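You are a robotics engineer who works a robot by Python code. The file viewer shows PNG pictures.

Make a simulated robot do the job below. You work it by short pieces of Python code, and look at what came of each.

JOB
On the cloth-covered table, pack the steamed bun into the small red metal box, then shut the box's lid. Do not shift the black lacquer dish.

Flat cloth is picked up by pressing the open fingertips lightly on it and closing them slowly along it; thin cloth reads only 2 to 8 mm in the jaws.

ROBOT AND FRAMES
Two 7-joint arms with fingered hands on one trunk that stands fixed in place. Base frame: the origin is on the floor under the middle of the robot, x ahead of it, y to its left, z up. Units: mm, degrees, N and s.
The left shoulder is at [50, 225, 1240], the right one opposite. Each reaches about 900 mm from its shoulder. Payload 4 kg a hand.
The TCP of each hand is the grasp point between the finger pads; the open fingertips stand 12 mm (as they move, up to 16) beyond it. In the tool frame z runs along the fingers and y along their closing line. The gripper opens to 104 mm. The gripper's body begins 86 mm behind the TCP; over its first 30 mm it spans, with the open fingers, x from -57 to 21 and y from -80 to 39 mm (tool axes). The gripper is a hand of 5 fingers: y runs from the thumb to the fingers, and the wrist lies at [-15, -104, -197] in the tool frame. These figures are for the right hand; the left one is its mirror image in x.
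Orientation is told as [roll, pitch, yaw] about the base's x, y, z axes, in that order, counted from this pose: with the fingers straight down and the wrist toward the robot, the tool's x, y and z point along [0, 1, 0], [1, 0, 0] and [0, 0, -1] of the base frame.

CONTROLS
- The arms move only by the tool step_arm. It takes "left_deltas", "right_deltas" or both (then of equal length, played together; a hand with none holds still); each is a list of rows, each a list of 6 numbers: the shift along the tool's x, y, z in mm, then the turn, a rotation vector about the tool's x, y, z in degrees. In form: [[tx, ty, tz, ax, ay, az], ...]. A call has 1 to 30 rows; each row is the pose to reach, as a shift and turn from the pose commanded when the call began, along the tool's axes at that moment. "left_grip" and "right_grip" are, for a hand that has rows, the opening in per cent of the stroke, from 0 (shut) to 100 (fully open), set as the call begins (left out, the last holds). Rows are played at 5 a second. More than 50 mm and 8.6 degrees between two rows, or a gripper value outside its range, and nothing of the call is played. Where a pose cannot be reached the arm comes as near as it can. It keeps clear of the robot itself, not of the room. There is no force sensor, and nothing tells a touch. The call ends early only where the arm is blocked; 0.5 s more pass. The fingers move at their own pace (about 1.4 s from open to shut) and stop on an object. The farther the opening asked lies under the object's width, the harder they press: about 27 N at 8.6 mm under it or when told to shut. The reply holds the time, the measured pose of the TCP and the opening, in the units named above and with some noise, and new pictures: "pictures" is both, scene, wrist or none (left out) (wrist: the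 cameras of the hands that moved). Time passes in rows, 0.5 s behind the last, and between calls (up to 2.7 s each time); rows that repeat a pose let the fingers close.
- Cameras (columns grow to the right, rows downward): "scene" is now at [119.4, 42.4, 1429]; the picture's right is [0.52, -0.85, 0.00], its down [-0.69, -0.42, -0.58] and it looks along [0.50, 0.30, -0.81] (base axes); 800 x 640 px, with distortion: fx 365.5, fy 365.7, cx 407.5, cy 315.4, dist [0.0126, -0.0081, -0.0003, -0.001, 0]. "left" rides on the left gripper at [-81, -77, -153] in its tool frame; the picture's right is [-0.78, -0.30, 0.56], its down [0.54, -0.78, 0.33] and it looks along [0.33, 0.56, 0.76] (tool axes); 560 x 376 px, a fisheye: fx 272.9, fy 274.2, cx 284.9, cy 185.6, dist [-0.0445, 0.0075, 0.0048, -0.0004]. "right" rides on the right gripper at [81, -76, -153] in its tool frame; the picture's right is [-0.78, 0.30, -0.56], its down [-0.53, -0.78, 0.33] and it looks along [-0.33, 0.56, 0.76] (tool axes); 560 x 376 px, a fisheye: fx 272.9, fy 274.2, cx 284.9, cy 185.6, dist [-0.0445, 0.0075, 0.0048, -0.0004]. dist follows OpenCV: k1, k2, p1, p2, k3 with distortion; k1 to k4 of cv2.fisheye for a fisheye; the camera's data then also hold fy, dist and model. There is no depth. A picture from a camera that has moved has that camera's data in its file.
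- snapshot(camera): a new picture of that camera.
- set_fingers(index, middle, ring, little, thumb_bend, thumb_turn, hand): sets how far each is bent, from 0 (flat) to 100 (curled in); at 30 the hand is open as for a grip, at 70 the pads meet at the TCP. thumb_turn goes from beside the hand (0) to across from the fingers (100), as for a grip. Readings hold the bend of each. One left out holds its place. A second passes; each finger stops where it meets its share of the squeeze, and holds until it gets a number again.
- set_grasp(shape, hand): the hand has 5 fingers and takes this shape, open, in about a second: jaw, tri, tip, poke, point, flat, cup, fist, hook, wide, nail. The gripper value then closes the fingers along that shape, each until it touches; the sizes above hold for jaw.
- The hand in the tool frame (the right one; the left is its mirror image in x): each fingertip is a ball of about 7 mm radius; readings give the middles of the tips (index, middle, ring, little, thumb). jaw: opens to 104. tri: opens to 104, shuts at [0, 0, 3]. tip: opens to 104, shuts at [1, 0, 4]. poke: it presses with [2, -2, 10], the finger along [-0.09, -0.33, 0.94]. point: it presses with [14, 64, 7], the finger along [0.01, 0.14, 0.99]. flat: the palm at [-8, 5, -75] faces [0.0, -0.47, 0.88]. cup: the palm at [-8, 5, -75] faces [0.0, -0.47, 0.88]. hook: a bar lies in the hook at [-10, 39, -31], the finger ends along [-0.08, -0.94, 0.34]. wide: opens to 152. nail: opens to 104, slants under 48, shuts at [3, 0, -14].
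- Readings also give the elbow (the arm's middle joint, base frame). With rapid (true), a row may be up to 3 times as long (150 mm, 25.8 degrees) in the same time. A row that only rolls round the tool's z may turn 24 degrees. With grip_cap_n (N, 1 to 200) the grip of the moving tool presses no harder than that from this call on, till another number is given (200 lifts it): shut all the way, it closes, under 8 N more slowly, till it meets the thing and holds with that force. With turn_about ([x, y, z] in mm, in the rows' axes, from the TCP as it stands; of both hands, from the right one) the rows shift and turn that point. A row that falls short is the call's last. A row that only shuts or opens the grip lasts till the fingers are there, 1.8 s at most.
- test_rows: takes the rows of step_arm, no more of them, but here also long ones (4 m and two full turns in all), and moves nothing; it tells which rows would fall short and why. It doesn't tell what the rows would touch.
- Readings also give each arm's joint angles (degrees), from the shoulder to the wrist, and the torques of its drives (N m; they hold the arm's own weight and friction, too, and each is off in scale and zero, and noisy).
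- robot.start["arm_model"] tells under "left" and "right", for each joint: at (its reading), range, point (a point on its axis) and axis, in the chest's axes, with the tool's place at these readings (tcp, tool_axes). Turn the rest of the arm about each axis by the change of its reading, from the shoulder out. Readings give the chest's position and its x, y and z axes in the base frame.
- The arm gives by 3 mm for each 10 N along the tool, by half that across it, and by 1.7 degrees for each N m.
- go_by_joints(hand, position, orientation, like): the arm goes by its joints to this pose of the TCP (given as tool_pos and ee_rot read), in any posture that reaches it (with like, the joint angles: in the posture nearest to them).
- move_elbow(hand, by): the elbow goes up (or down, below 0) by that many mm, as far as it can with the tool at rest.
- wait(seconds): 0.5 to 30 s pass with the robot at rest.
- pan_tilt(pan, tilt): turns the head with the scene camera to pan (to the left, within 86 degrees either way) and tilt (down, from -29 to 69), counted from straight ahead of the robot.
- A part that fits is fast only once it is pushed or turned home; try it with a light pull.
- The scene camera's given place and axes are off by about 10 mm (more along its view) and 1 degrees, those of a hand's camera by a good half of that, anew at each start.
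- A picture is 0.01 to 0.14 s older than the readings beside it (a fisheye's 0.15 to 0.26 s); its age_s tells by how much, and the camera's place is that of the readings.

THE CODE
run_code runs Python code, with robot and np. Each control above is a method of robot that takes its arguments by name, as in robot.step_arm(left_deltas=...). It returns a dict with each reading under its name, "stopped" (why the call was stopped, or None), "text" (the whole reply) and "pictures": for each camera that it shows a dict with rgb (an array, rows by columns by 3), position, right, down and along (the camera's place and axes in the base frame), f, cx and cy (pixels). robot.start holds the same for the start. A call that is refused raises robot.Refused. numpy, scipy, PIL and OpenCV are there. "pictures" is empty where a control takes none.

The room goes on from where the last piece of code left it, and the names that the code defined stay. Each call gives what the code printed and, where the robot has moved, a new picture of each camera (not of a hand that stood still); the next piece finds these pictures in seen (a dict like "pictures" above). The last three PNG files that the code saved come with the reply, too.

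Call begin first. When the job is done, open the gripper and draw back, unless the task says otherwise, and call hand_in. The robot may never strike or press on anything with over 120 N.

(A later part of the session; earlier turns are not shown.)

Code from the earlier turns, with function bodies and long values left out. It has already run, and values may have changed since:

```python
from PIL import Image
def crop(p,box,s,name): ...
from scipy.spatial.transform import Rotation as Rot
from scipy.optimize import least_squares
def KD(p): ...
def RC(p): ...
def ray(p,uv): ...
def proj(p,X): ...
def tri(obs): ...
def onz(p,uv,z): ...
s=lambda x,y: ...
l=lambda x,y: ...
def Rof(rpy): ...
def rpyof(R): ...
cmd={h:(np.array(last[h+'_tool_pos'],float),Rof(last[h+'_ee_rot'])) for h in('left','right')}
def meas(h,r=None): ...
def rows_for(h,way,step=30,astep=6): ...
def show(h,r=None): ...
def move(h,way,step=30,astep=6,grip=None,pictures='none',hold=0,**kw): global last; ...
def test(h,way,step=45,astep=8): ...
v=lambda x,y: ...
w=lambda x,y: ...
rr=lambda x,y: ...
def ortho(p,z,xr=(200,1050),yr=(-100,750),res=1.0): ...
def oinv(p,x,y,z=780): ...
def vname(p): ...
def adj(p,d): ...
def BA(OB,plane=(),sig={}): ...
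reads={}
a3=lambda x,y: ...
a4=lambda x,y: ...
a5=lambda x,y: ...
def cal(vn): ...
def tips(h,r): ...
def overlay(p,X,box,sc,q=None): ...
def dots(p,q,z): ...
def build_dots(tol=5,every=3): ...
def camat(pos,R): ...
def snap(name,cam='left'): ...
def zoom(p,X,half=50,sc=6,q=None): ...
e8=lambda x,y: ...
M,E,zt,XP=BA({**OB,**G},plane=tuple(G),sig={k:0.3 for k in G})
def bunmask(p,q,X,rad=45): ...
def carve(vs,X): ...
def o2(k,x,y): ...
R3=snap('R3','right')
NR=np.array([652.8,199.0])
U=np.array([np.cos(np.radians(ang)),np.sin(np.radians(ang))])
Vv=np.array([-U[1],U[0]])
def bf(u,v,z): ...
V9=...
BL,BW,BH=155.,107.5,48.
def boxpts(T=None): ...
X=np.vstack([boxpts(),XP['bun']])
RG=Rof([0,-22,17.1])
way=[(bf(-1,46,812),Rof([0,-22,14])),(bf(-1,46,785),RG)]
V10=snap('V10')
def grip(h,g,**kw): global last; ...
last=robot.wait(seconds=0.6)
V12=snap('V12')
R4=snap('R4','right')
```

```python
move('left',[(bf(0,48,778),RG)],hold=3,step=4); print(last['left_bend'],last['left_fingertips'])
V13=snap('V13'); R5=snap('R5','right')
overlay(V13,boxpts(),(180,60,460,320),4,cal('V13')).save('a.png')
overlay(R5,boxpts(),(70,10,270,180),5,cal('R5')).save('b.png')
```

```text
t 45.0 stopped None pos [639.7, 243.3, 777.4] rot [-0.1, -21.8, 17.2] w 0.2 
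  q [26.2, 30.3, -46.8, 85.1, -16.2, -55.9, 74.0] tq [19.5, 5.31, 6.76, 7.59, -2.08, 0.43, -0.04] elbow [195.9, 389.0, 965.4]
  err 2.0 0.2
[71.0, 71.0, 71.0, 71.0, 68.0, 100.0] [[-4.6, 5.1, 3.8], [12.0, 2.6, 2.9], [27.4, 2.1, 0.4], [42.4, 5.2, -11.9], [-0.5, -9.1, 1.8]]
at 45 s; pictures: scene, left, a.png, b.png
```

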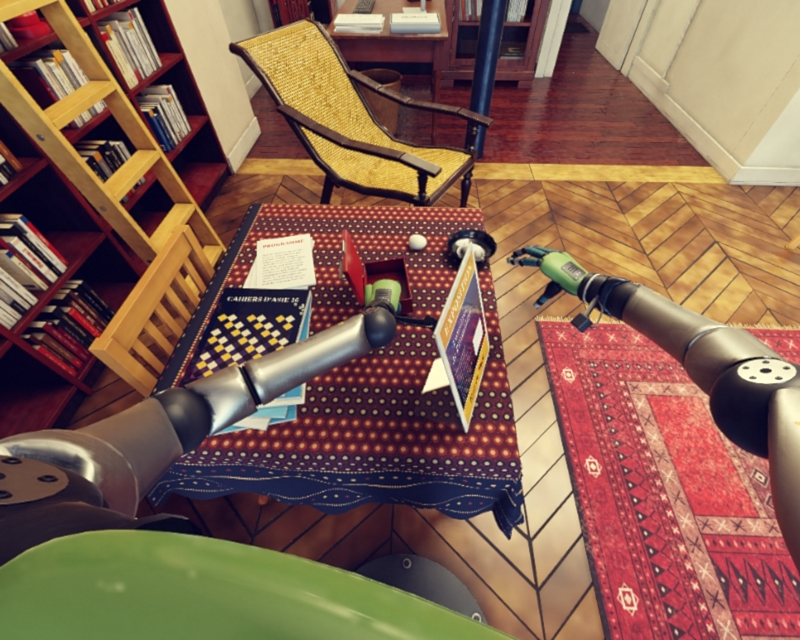

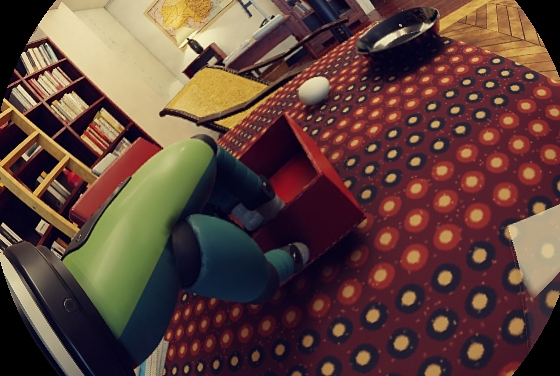

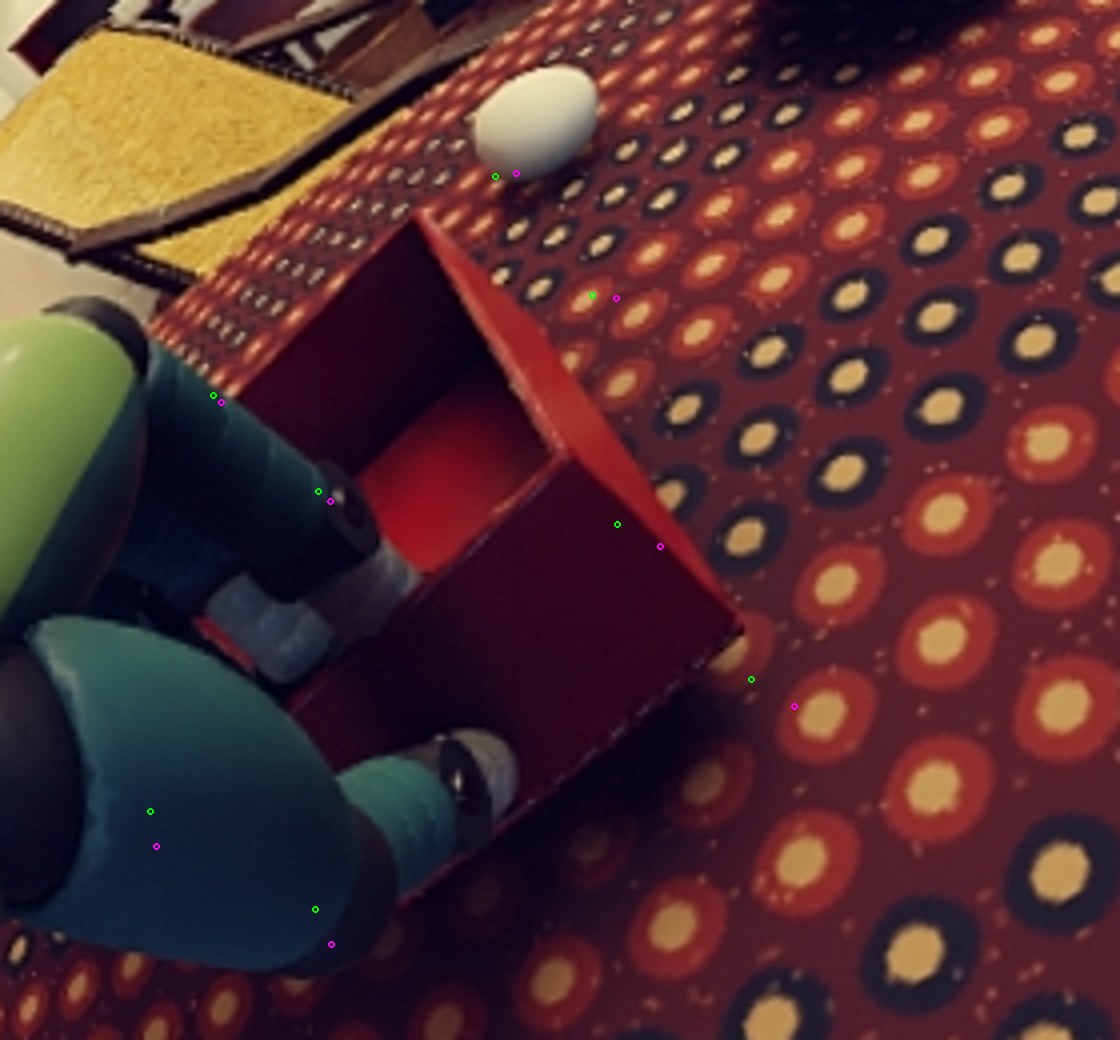

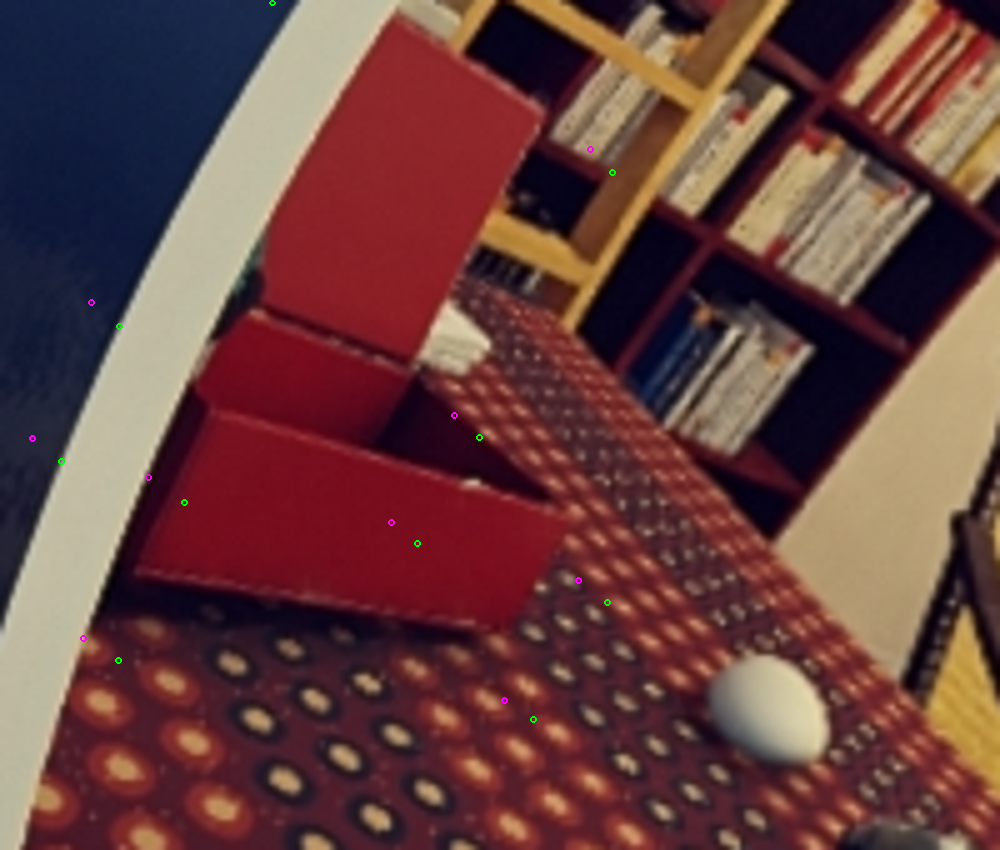

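```python
BP={'NRb':[0,0,0],'FRb':[BL,0,0],'FLb':[BL,BW,0],'NLb':[0,BW,0],'NR':[0,0,BH],'FR':[BL,0,BH],'FL':[BL,BW,BH],'NL':[0,BW,BH]}
def tobox(X): d=np.array(X[:2])-NR; return [d@U,d@Vv,X[2]-zt]
BP['lidF']=tobox(XP['lidF']); BP['lidN']=tobox(XP['lidN']); print(BP['lidF'],BP['lidN'])
def fitbox(obs,x0=None,h='left',r=None):
    def f(x):
        R=Rot.from_euler('xyz',x[3:],degrees=True).as_matrix()
        return np.concatenate([proj(q,x[:3]+R@BP[k])[0]-uv for k,q,uv in obs])
    sol=least_squares(f,x0 if x0 is not None else [*(meas('left')[0]+[13,-44,-22]),0,0,17]); x=sol.x
    R=Rot.from_euler('xyz',x[3:],degrees=True).as_matrix()
    print('box',x,'res',np.abs(sol.fun).max().round(1))
    for k in('NRb','FRb','FLb','NLb'): print('  ',k,x[:3]+R@BP[k])
    p,Rh=meas(h,r); print('  TCP in box',R.T@(p-x[:3]),'hand rpy in box',rpyof(R.T@Rh))
    return x
def pk(name,box,sc): return lambda k,x,y:(k,cal(name),np.array([box[0]+x/sc-.5,box[1]+y/sc-.5]))
A=pk('V12',(180,60),4);B=pk('R4',(70,10),5)
x12=fitbox([A('NR',598,473),A('NRb',746,648),A('FR',437,160),B('FR',575,562),B('FRb',517,668),B('NRb',105,633),B('NR',172,483),B('FL',440,395),B('lidF',570,128)],r=reads['V12'])
A=pk('V13',(180,60),4);B=pk('R5',(70,10),5)
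x13=fitbox([A('NR',570,452),A('NRb',744,628),A('FR',420,212),B('FR',570,515),B('FRb',512,630),B('NRb',138,573),B('NR',213,407),B('FL',415,368),B('lidF',542,108)])
```

```text
[np.float64(157.47498942970418), np.float64(134.33138084759352), np.float64(153.14331649255018)] [np.float64(0.5676052502691523), np.float64(133.08259559479464), np.float64(152.18611588114095)]
box [657.1 199.7 737.3   0.5  -0.7  21.4] res 2.4
   NRb [657.1 199.7 737.3]
   FRb [801.4 256.3 739.3]
   FLb [762.2 356.4 740.2]
   NLb [617.9 299.8 738.2]
  TCP in box [-0.7 46.1 23.9] hand rpy in box [ -0.5 -20.9  -4.7]
box [659.  201.  756.4  -3.    3.3  26.1] res 3.0
   NRb [659.  201.  756.4]
   FRb [797.9 269.2 747.4]
   FLb [750.4 365.4 741.8]
   NLb [611.4 297.3 750.7]
  TCP in box [ 0.1 45.3 23.5] hand rpy in box [  3.8 -24.5 -10.5]
at 45 s; pictures: none, as the robot has not moved
```

```python
move('left',[(bf(0,50,786),Rof([4,-26,12]))],hold=2,step=4,astep=2); print(last['left_bend'],last['left_fingertips'])
V14=snap('V14'); R6=snap('R6','right')
last=robot.wait(seconds=2); show('left')
V15=snap('V15'); R7=snap('R7','right')
def cr(p,box,sc): im=Image.fromarray(p['rgb']).crop(box); return np.array(im.resize((im.width*sc,im.height*sc),Image.BICUBIC))
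Image.fromarray(np.hstack([cr(V14,(220,60,400,300),4),cr(V15,(220,60,400,300),4)])).save('a.png')
Image.fromarray(np.hstack([cr(R6,(80,10,240,180),5),cr(R7,(80,10,240,180),5)])).save('b.png')
```

```text
t 46.4 stopped None pos [638.1, 246.5, 787.1] rot [3.8, -25.8, 12.1] w 0.3 
  q [25.6, 31.9, -48.0, 86.7, -20.9, -54.1, 73.4] tq [20.15, 5.64, 7.29, 7.83, -2.13, 0.42, -0.13] elbow [196.8, 396.2, 969.6]
  err 1.1 0.3
[71.0, 71.0, 71.0, 71.0, 68.0, 100.0] [[-4.6, 5.1, 3.8], [11.0, 2.8, 3.6], [28.1, 1.2, -0.2], [42.4, 5.2, -11.9], [-2.0, -9.2, 2.6]]
t 48.4 stopped None pos [638.2, 246.5, 787.1] rot [3.8, -25.8, 12.1] w 0.6 
  q [25.6, 31.8, -48.0, 86.7, -20.9, -54.1, 73.4] tq [20.02, 5.96, 7.33, 7.6, -2.16, 0.38, -0.06] elbow [192.2, 398.7, 969.7]
at 48 s; pictures: scene, left, a.png, b.png
```

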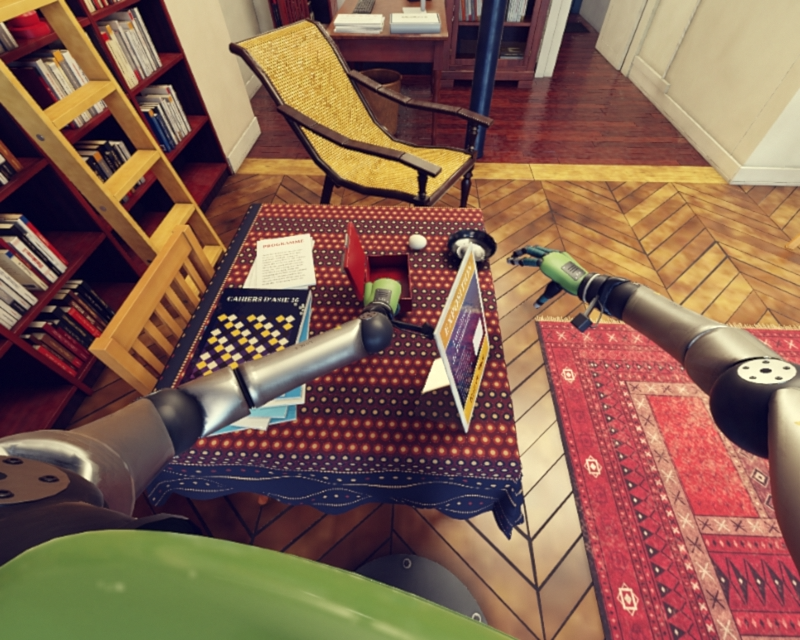

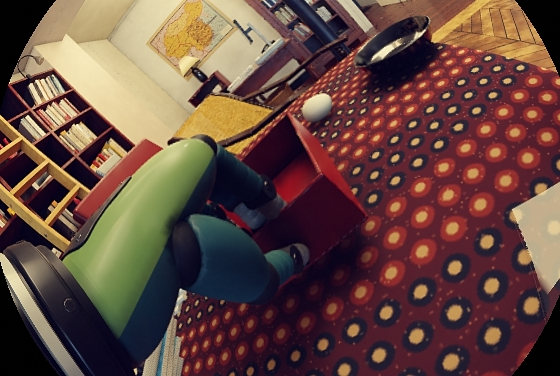

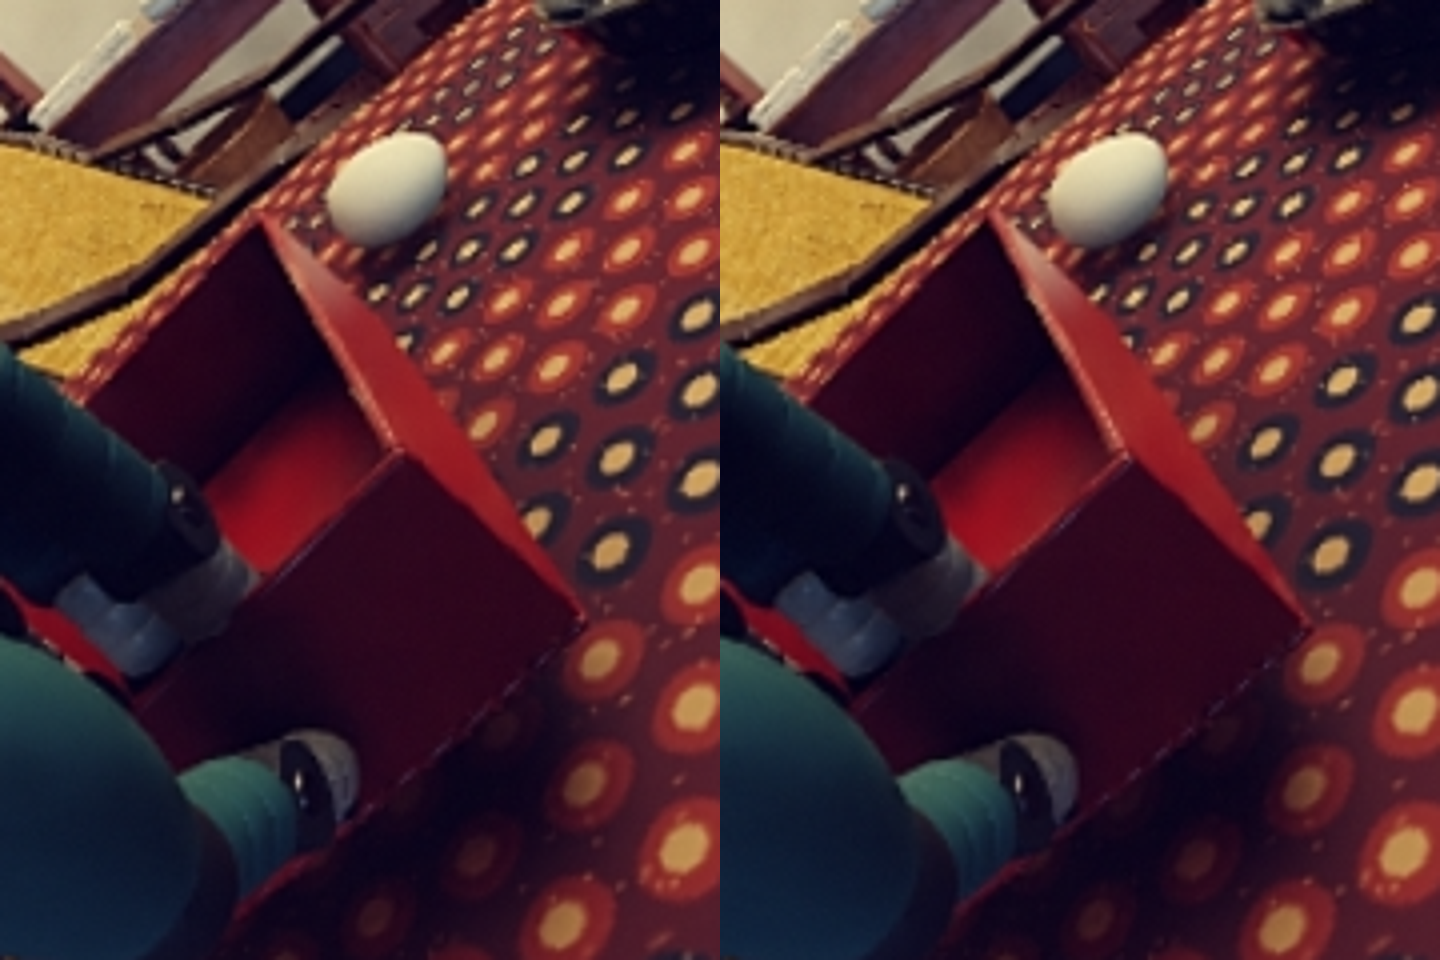

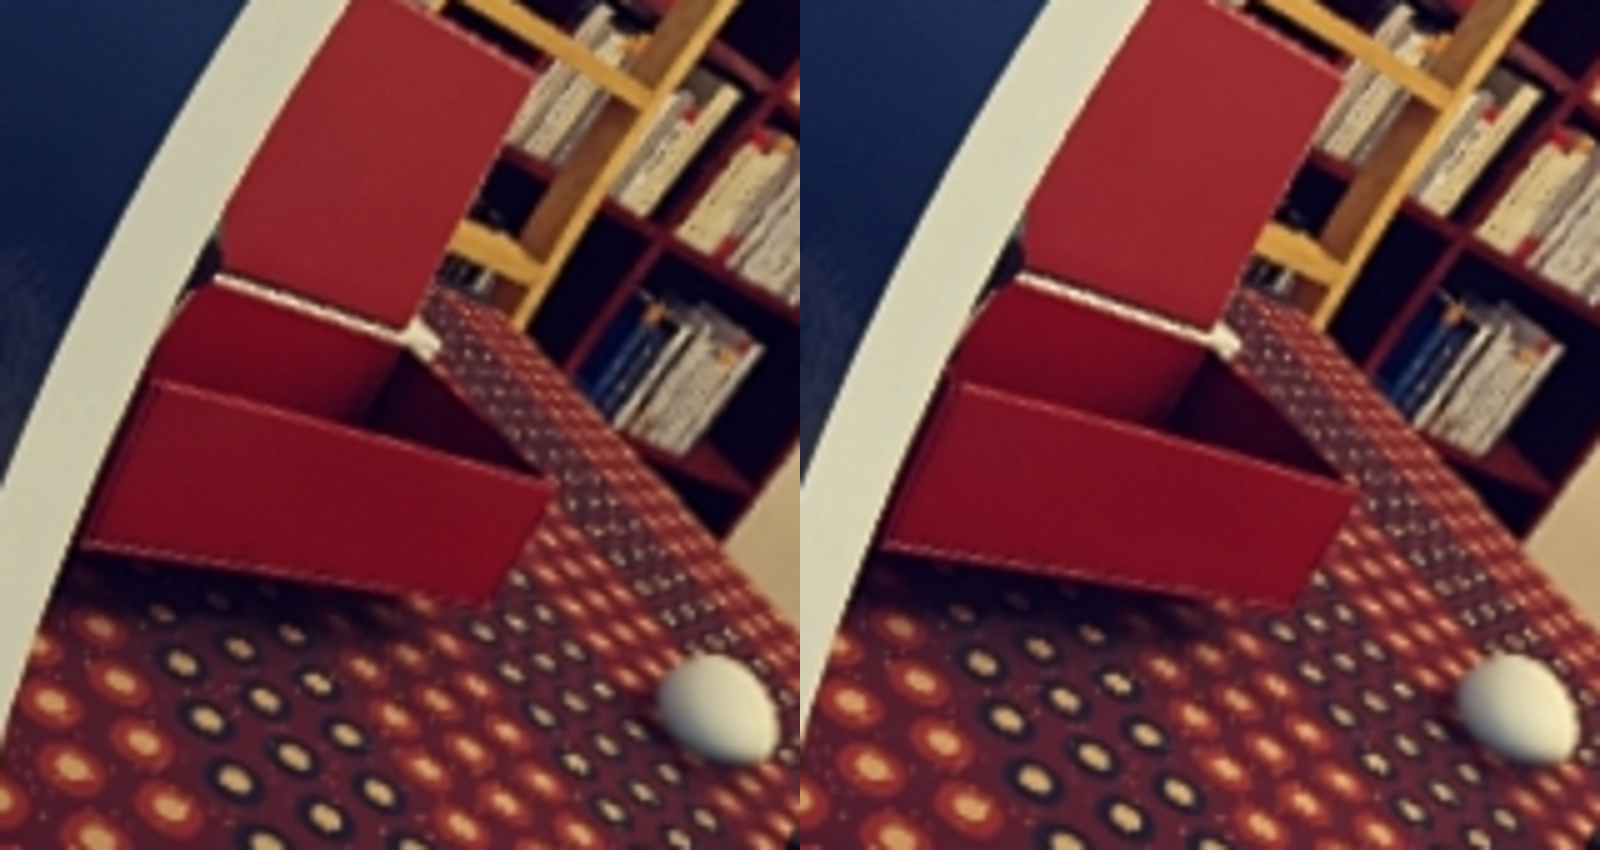

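```python
A=pk('V14',(220,60),4);B=pk('R6',(80,10),5)
x14=fitbox([A('NR',403,450),A('NRb',586,622),A('FR',263,212),B('FR',555,487),B('FRb',490,605),B('NRb',82,546),B('NR',155,380),B('FL',405,345),B('lidF',535,75)],r=reads['V14'])
A=pk('V15',(220,60),4);B=pk('R7',(80,10),5)
x15=fitbox([A('NR',1130-720,456),A('NRb',1311-720,630),A('FR',992-720,211),B('FR',1358-800,492),B('FRb',1292-800,609),B('NRb',882-800,548),B('NR',955-800,380),B('FL',1208-800,347),B('lidF',1341-800,80)])
def Rb(x): return Rot.from_euler('xyz',x[3:],degrees=True).as_matrix()
def setgrasp(x):
    global GT,GR
    p,Rh=meas('left'); GT=Rb(x).T@(p-x[:3]); GR=Rb(x).T@Rh
setgrasp(x15)
def hand_for(pt_box,pt_world,rpy):
    R=Rot.from_euler('xyz',rpy,degrees=True).as_matrix(); o=np.array(pt_world)-R@np.array(pt_box); return o+R@GT,R@GR
SH=np.array([50,225,1239.4])
def wristd(p,R): return np.linalg.norm(p+R@[15,-104,-197]-SH)
BUN=np.array([918.,274.5,757])
for yaw in(0,5,10,15,20):
  for tilt in(0,5,10):
    for u in np.arange(60,160,1.):
        p,R=hand_for([u,55,0],[BUN[0],BUN[1],777],[0,tilt,yaw])
        if wristd(p,R)<677: print(yaw,tilt,'overhang',BL-u,p,rpyof(R)); break
```

```text
box [656.7 201.9 764.   -2.3  -0.1  22.2] res 1.6
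   NRb [656.7 201.9 764. ]
   FRb [800.2 260.4 764.4]
   FLb [759.7 359.9 760. ]
   NLb [616.1 301.3 759.7]
  TCP in box [-0.3 47.4 25. ] hand rpy in box [  6.3 -25.2 -11.2]
box [656.3 201.8 763.   -1.9  -0.2  21.5] res 2.0
   NRb [656.3 201.8 763. ]
   FRb [800.6 258.6 763.4]
   FLb [761.2 358.6 759.8]
   NLb [617.  301.8 759.4]
  TCP in box [-0.4 47.4 25.7] hand rpy in box [  5.9 -25.3 -10.3]
0 0 overhang 65.0 [827.6 266.9 802.7] [  5.9 -25.3 -10.3]
0 5 overhang 61.0 [826.2 266.9 810.8] [  4.9 -20.4  -9.9]
0 10 overhang 54.0 [822.6 266.9 819.9] [  4.  -15.5  -9.6]
5 0 overhang 68.0 [831.6 259.3 802.7] [  5.9 -25.3  -5.3]
5 5 overhang 64.0 [830.2 259.2 810.6] [  4.9 -20.4  -4.9]
5 10 overhang 57.0 [826.5 258.9 819.4] [  4.  -15.5  -4.6]
10 0 overhang 68.0 [833.2 251.8 802.7] [  5.9 -25.3  -0.3]
10 5 overhang 64.0 [831.8 251.6 810.6] [  4.9 -20.4   0.1]
10 10 overhang 57.0 [828.2 251.  819.4] [  4.  -15.5   0.4]
15 0 overhang 65.0 [832.6 243.7 802.7] [  5.9 -25.3   4.7]
15 5 overhang 61.0 [831.3 243.4 810.8] [  4.9 -20.4   5.1]
15 10 overhang 54.0 [827.8 242.5 819.9] [  4.  -15.5   5.4]
20 0 overhang 59.0 [830.  234.4 802.7] [  5.9 -25.3   9.7]
20 5 overhang 56.0 [829.6 234.2 811.2] [  4.9 -20.4  10.1]
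20 10 overhang 49.0 [826.3 233.  820.8] [  4.  -15.5  10.4]
at 48 s; pictures: none, as the robot has not moved
```

```python
w1=hand_for([0,55,0],[645,255,788],[0,0,15])
w2=hand_for([95,56,0],[BUN[0],BUN[1],789],[0,1,10])
print(w1[0],w2[0],wristd(*w2))
way=[w1,w2]; t=test('left',way,step=20); print(t)
if t.startswith('every'):
    move('left',way,step=18,astep=3,hold=1); print(last['left_fingertips'])
    V16=snap('V16'); R8=snap('R8','right')
    Image.fromarray(cr(V16,(220,60,460,300),4)).save('a.png'); Image.fromarray(cr(R8,(140,50,320,220),6)).save('b.png')
```

```text
[646.5 247.5 813.7] [826.  249.5 816.3] 664.786367587548
every row is in reach
left fingertips at the last pose, as now bent (base frame): [[831.0, 243.0, 815.0], [829.0, 260.0, 817.0], [826.0, 277.0, 819.0], [824.0, 291.0, 833.0], [819.0, 248.0, 811.0]]
t 51.6 stopped None pos [827.8, 247.8, 817.4] rot [5.7, -24.3, -0.1] w 0.5 
  q [55.4, 14.7, -54.8, 32.6, 2.3, -20.7, 50.3] tq [29.48, 3.03, 4.69, 6.98, -0.85, 1.17, -0.01] elbow [339.6, 298.3, 1055.7]
  err 2.7 0.1
[[-7.0, 3.8, 2.9], [11.0, 2.8, 2.6], [28.0, 2.6, 0.5], [42.7, 6.5, -12.3], [0.3, -9.3, 2.0]]
at 52 s; pictures: scene, left, a.png, b.png
```

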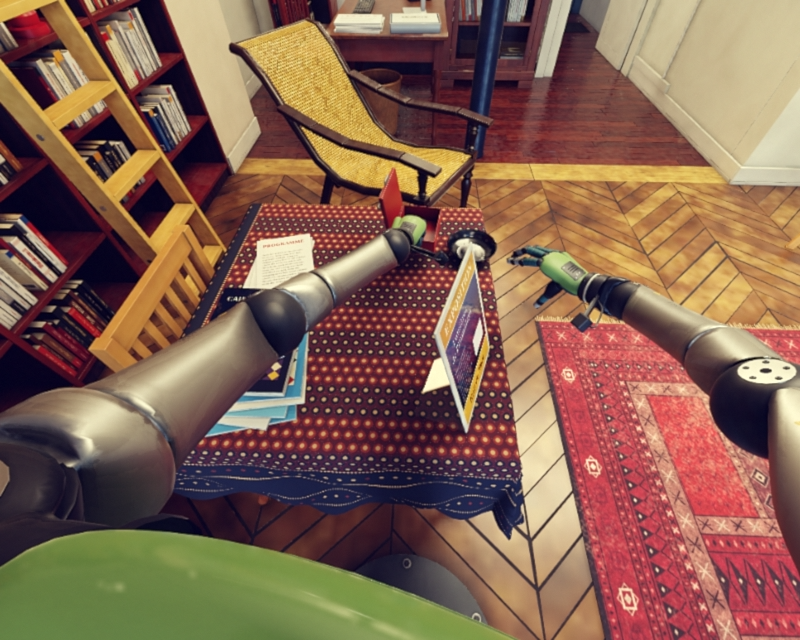

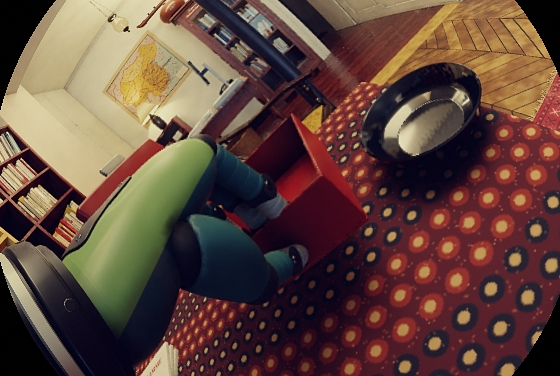

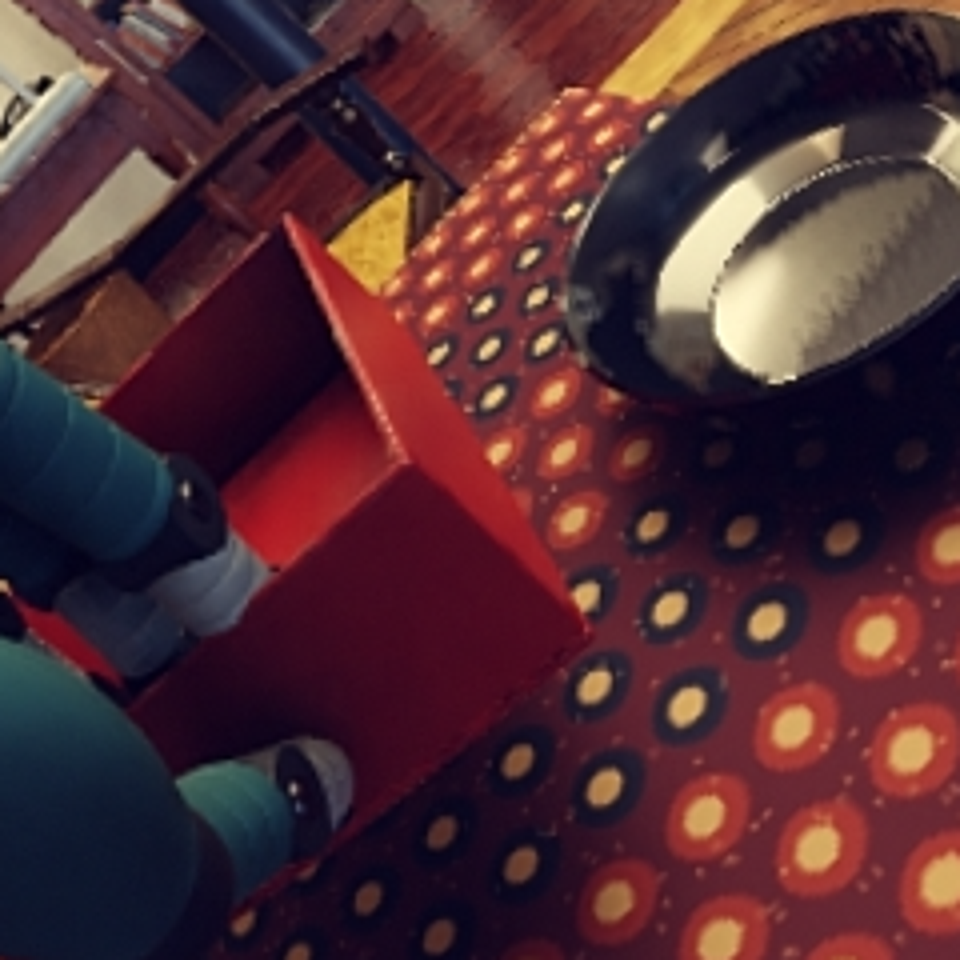

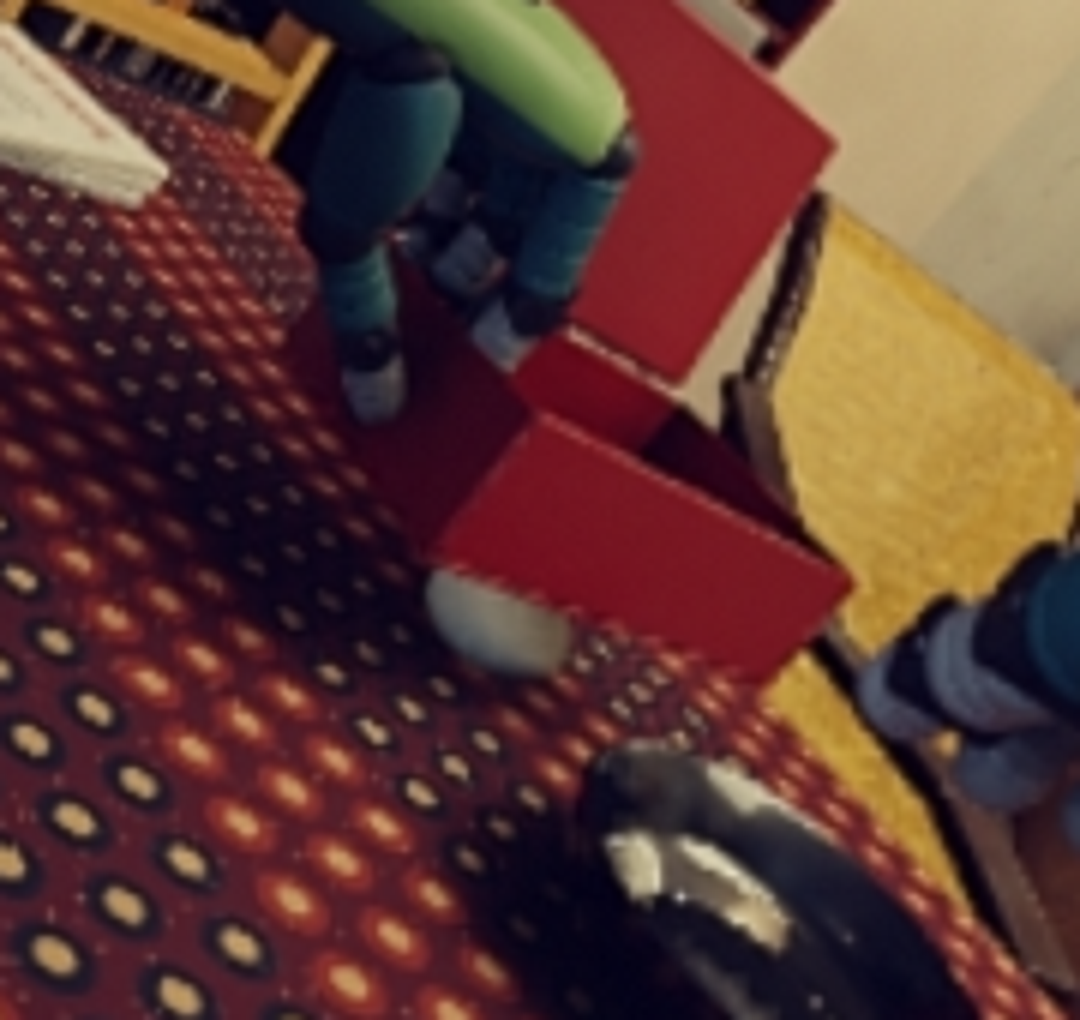

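```python
A=pk('V16',(220,60),4);B=pk('R8',(140,50),6)
x16=fitbox([A('NR',410,462),A('NRb',592,636),A('FR',287,212),B('FR',854,583),B('FRb',762,688),B('NRb',427,553),B('NR',538,412),B('FL',680,400),B('lidF',836,148)])
setgrasp(x16)
w3=hand_for([97,55,0],[BUN[0],BUN[1],773],[0,7,9]); print(w3[0],wristd(*w3))
w4=(w3[0]+[-30,-2,0],w3[1])
t=test('left',[w3,w4],step=5); print(t.split('\n')[0])
if t.startswith('every'):
    move('left',[w3],step=3,astep=1.5,hold=1); R9=snap('R9','right'); V17=snap('V17')
    move('left',[w4],step=6,hold=1); R10=snap('R10','right'); V18=snap('V18')
    Image.fromarray(np.hstack([cr(V17,(220,60,400,300),4),cr(V18,(220,60,400,300),4)])).save('a.png')
    Image.fromarray(np.hstack([cr(R9,(160,60,300,200),6),cr(R10,(160,60,300,200),6)])).save('b.png')
```

```text
box [831.1 201.3 792.4  -0.1   2.5   9. ] res 2.1
   NRb [831.1 201.3 792.4]
   FRb [984.  225.6 785.8]
   FLb [967.2 331.7 785.5]
   NLb [814.2 307.5 792.2]
  TCP in box [ 3.  46.4 25.2] hand rpy in box [  6.3 -26.7  -9.4]
[830.2 251.9 809.5] 676.2479454393267
every row is in reach
t 53.6 stopped None pos [829.9, 250.2, 809.8] rot [4.9, -20.0, 0.3] w 0.4 
  q [60.0, 11.0, -58.1, 21.8, 19.5, -18.6, 36.6] tq [31.06, 2.43, 3.74, 6.11, -0.66, 1.56, -0.09] elbow [356.3, 273.1, 1072.7]
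  err 1.7 0.3
t 56.2 stopped None pos [799.5, 248.7, 808.1] rot [5.0, -20.0, 0.3] w 0.3 
  q [54.4, 20.0, -60.3, 42.3, 11.6, -27.8, 48.5] tq [29.52, 2.51, 5.68, 5.65, -0.92, 1.29, -0.16] elbow [329.9, 331.0, 1053.7]
  err 2.0 0.3
at 56 s; pictures: scene, left, a.png, b.png
```

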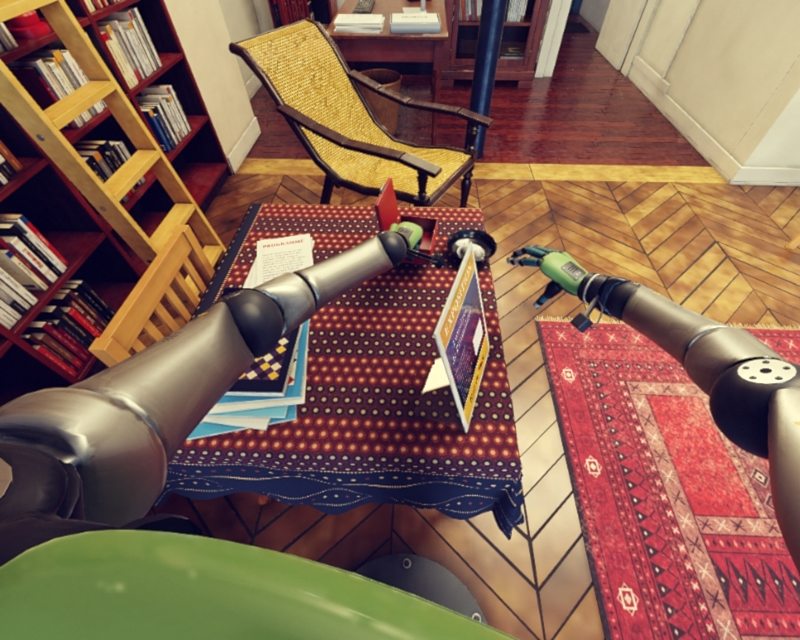

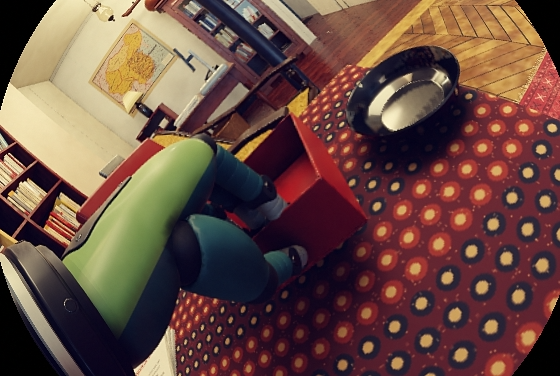

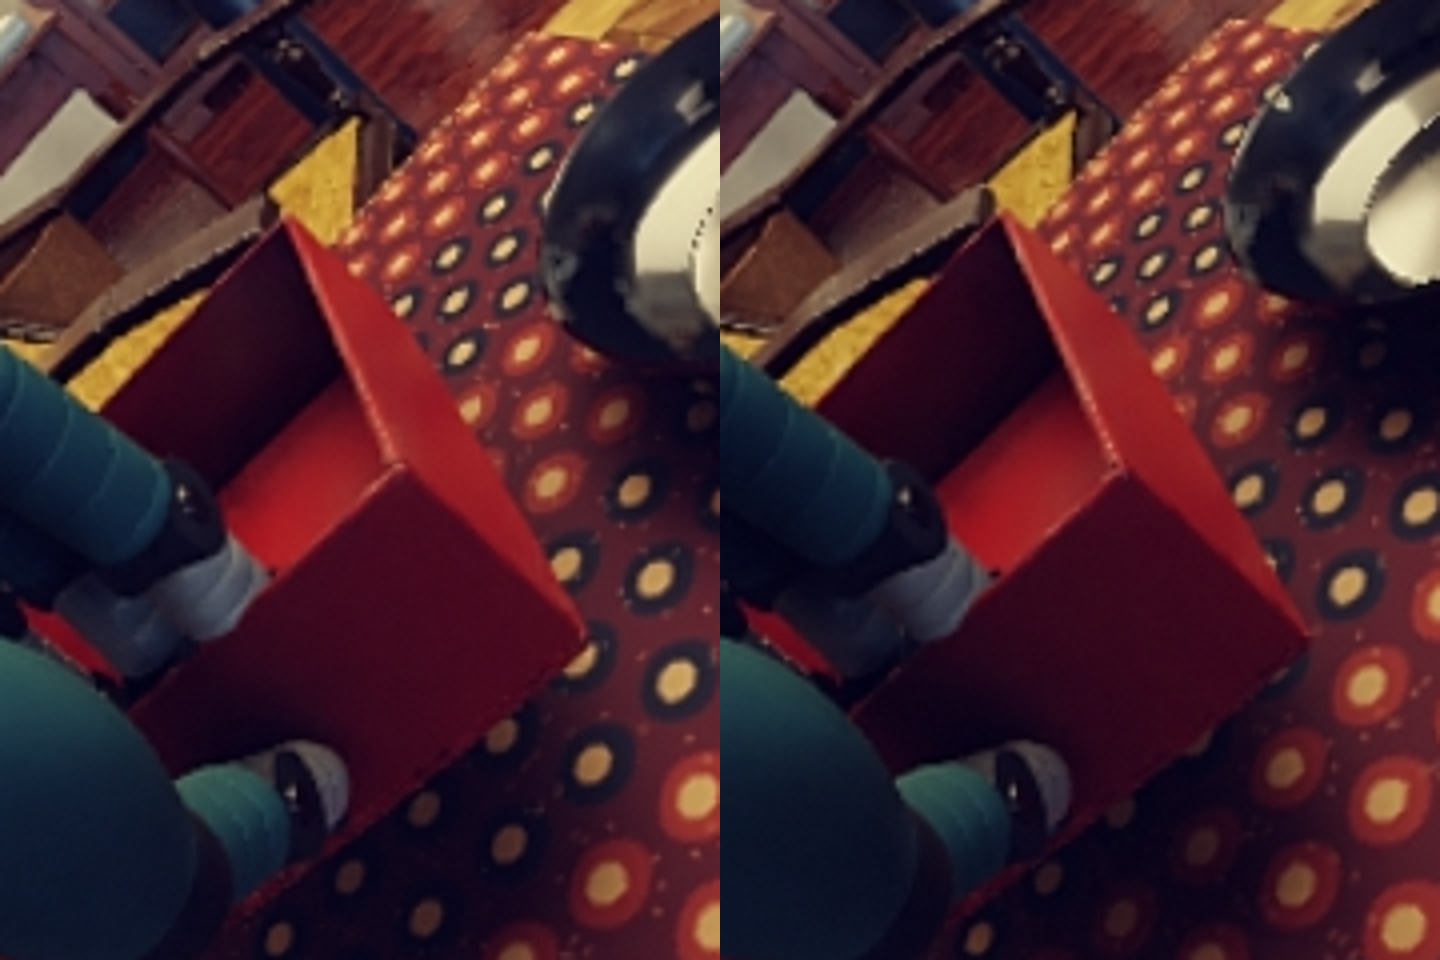

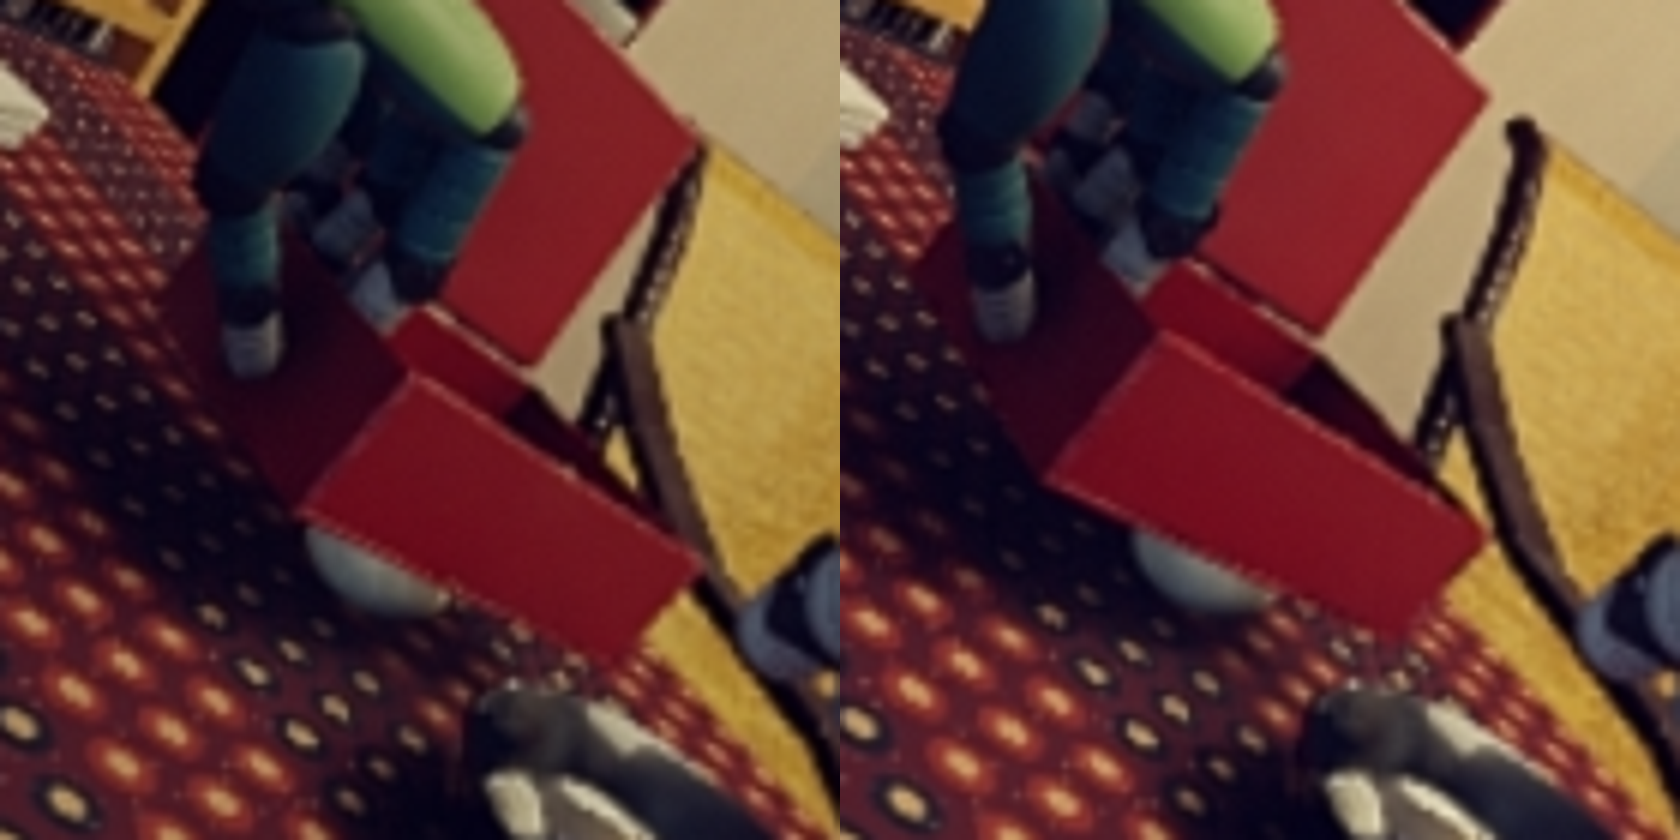

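```python
A=pk('V17',(220,60),4);B=pk('R9',(160,60),6)
x17=fitbox([A('NR',404,465),A('NRb',587,635),A('FR',287,212),B('FR',702,565),B('FRb',615,665),B('NRb',302,512),B('NR',415,372),B('FL',532,380),B('lidF',697,135)],r=reads['V17'])
A=pk('V18',(220,60),4);B=pk('R10',(160,60),6)
x18=fitbox([A('NR',1126-720,468),A('NRb',1310-720,637),A('FR',1002-720,210),B('FR',1489-840,537),B('FRb',1405-840,642),B('NRb',1045-840,480),B('NR',1160-840,333),B('FL',1318-840,352),B('lidF',1489-840,97)])
for x in(x17,x18): print('bun top in box',Rb(x).T@(np.array([BUN[0],BUN[1],776])-x[:3]))
```

```text
box [834.1 204.6 785.9  -0.5   6.7   9. ] res 1.6
   NRb [834.1 204.6 785.9]
   FRb [986.2 228.7 767.7]
   FLb [969.2 334.8 766.7]
   NLb [817.2 310.7 784.9]
  TCP in box [ 0.1 45.5 24.5] hand rpy in box [  6.6 -26.6  -9.4]
box [805.4 204.6 784.3  -0.7   5.8   8.6] res 2.7
   NRb [805.4 204.6 784.3]
   FRb [957.8 227.7 768.6]
   FLb [941.6 334.  767.2]
   NLb [789.1 310.9 783. ]
  TCP in box [-1.6 44.1 24.3] hand rpy in box [  6.7 -25.7  -9. ]
bun top in box [94.3 55.9  1.7]
bun top in box [122.   52.1   4.8]
at 56 s; pictures: none, as the robot has not moved
```

```python
setgrasp(x17); GT[0]=1.0
p,R=cmd['left']; up=(p+[0,0,7],R)
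w3=hand_for([102,55,0],[BUN[0],BUN[1],765],[0,9,9]); print(w3[0],wristd(*w3))
w3h=(w3[0]+[0,0,14],w3[1]); w4=(w3[0]+[-30,-2,0],w3[1])
t=test('left',[up,w3h,w3,w4],step=6); print(t.split('\n')[0])
if t.startswith('every'):
    move('left',[up,w3h],step=10); move('left',[w3],step=4,hold=1); R9=snap('R9','right'); V17=snap('V17')
    move('left',[w4],step=6,hold=1); R10=snap('R10','right'); V18=snap('V18')
    Image.fromarray(np.hstack([cr(V17,(220,60,400,300),4),cr(V18,(220,60,400,300),4)])).save('a.png')
    Image.fromarray(np.hstack([cr(R9,(160,60,300,200),6),cr(R10,(160,60,300,200),6)])).save('b.png')
```

```text
[823.4 253.3 799.9] 676.802742276568
every row is in reach
t 57.3 stopped None pos [822.5, 252.3, 814.2] rot [5.1, -17.7, 0.3] w 0.3 
  q [60.0, 14.0, -62.1, 27.9, 23.4, -23.3, 37.2] tq [30.34, 2.27, 4.33, 5.65, -0.79, 1.54, 0.0] elbow [355.6, 291.5, 1073.0]
  err 1.4 0.1
t 59.0 stopped None pos [823.8, 252.3, 801.3] rot [5.1, -18.2, 0.3] w 0.4 
  q [60.1, 11.3, -61.9, 21.7, 23.7, -19.4, 36.1] tq [29.74, 1.36, 3.43, 4.63, -0.43, 1.36, -0.13] elbow [355.6, 274.0, 1074.5]
  err 1.8 0.5
t 61.2 stopped None pos [793.4, 251.1, 799.7] rot [5.3, -18.0, 0.2] w 0.5 
  q [54.1, 19.8, -60.2, 42.0, 14.1, -28.8, 45.7] tq [26.93, 3.3, 5.35, 5.44, -0.81, 1.08, -0.07] elbow [328.9, 328.6, 1050.5]
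  err 0.3 0.3
at 61 s; pictures: scene, left, a.png, b.png
```

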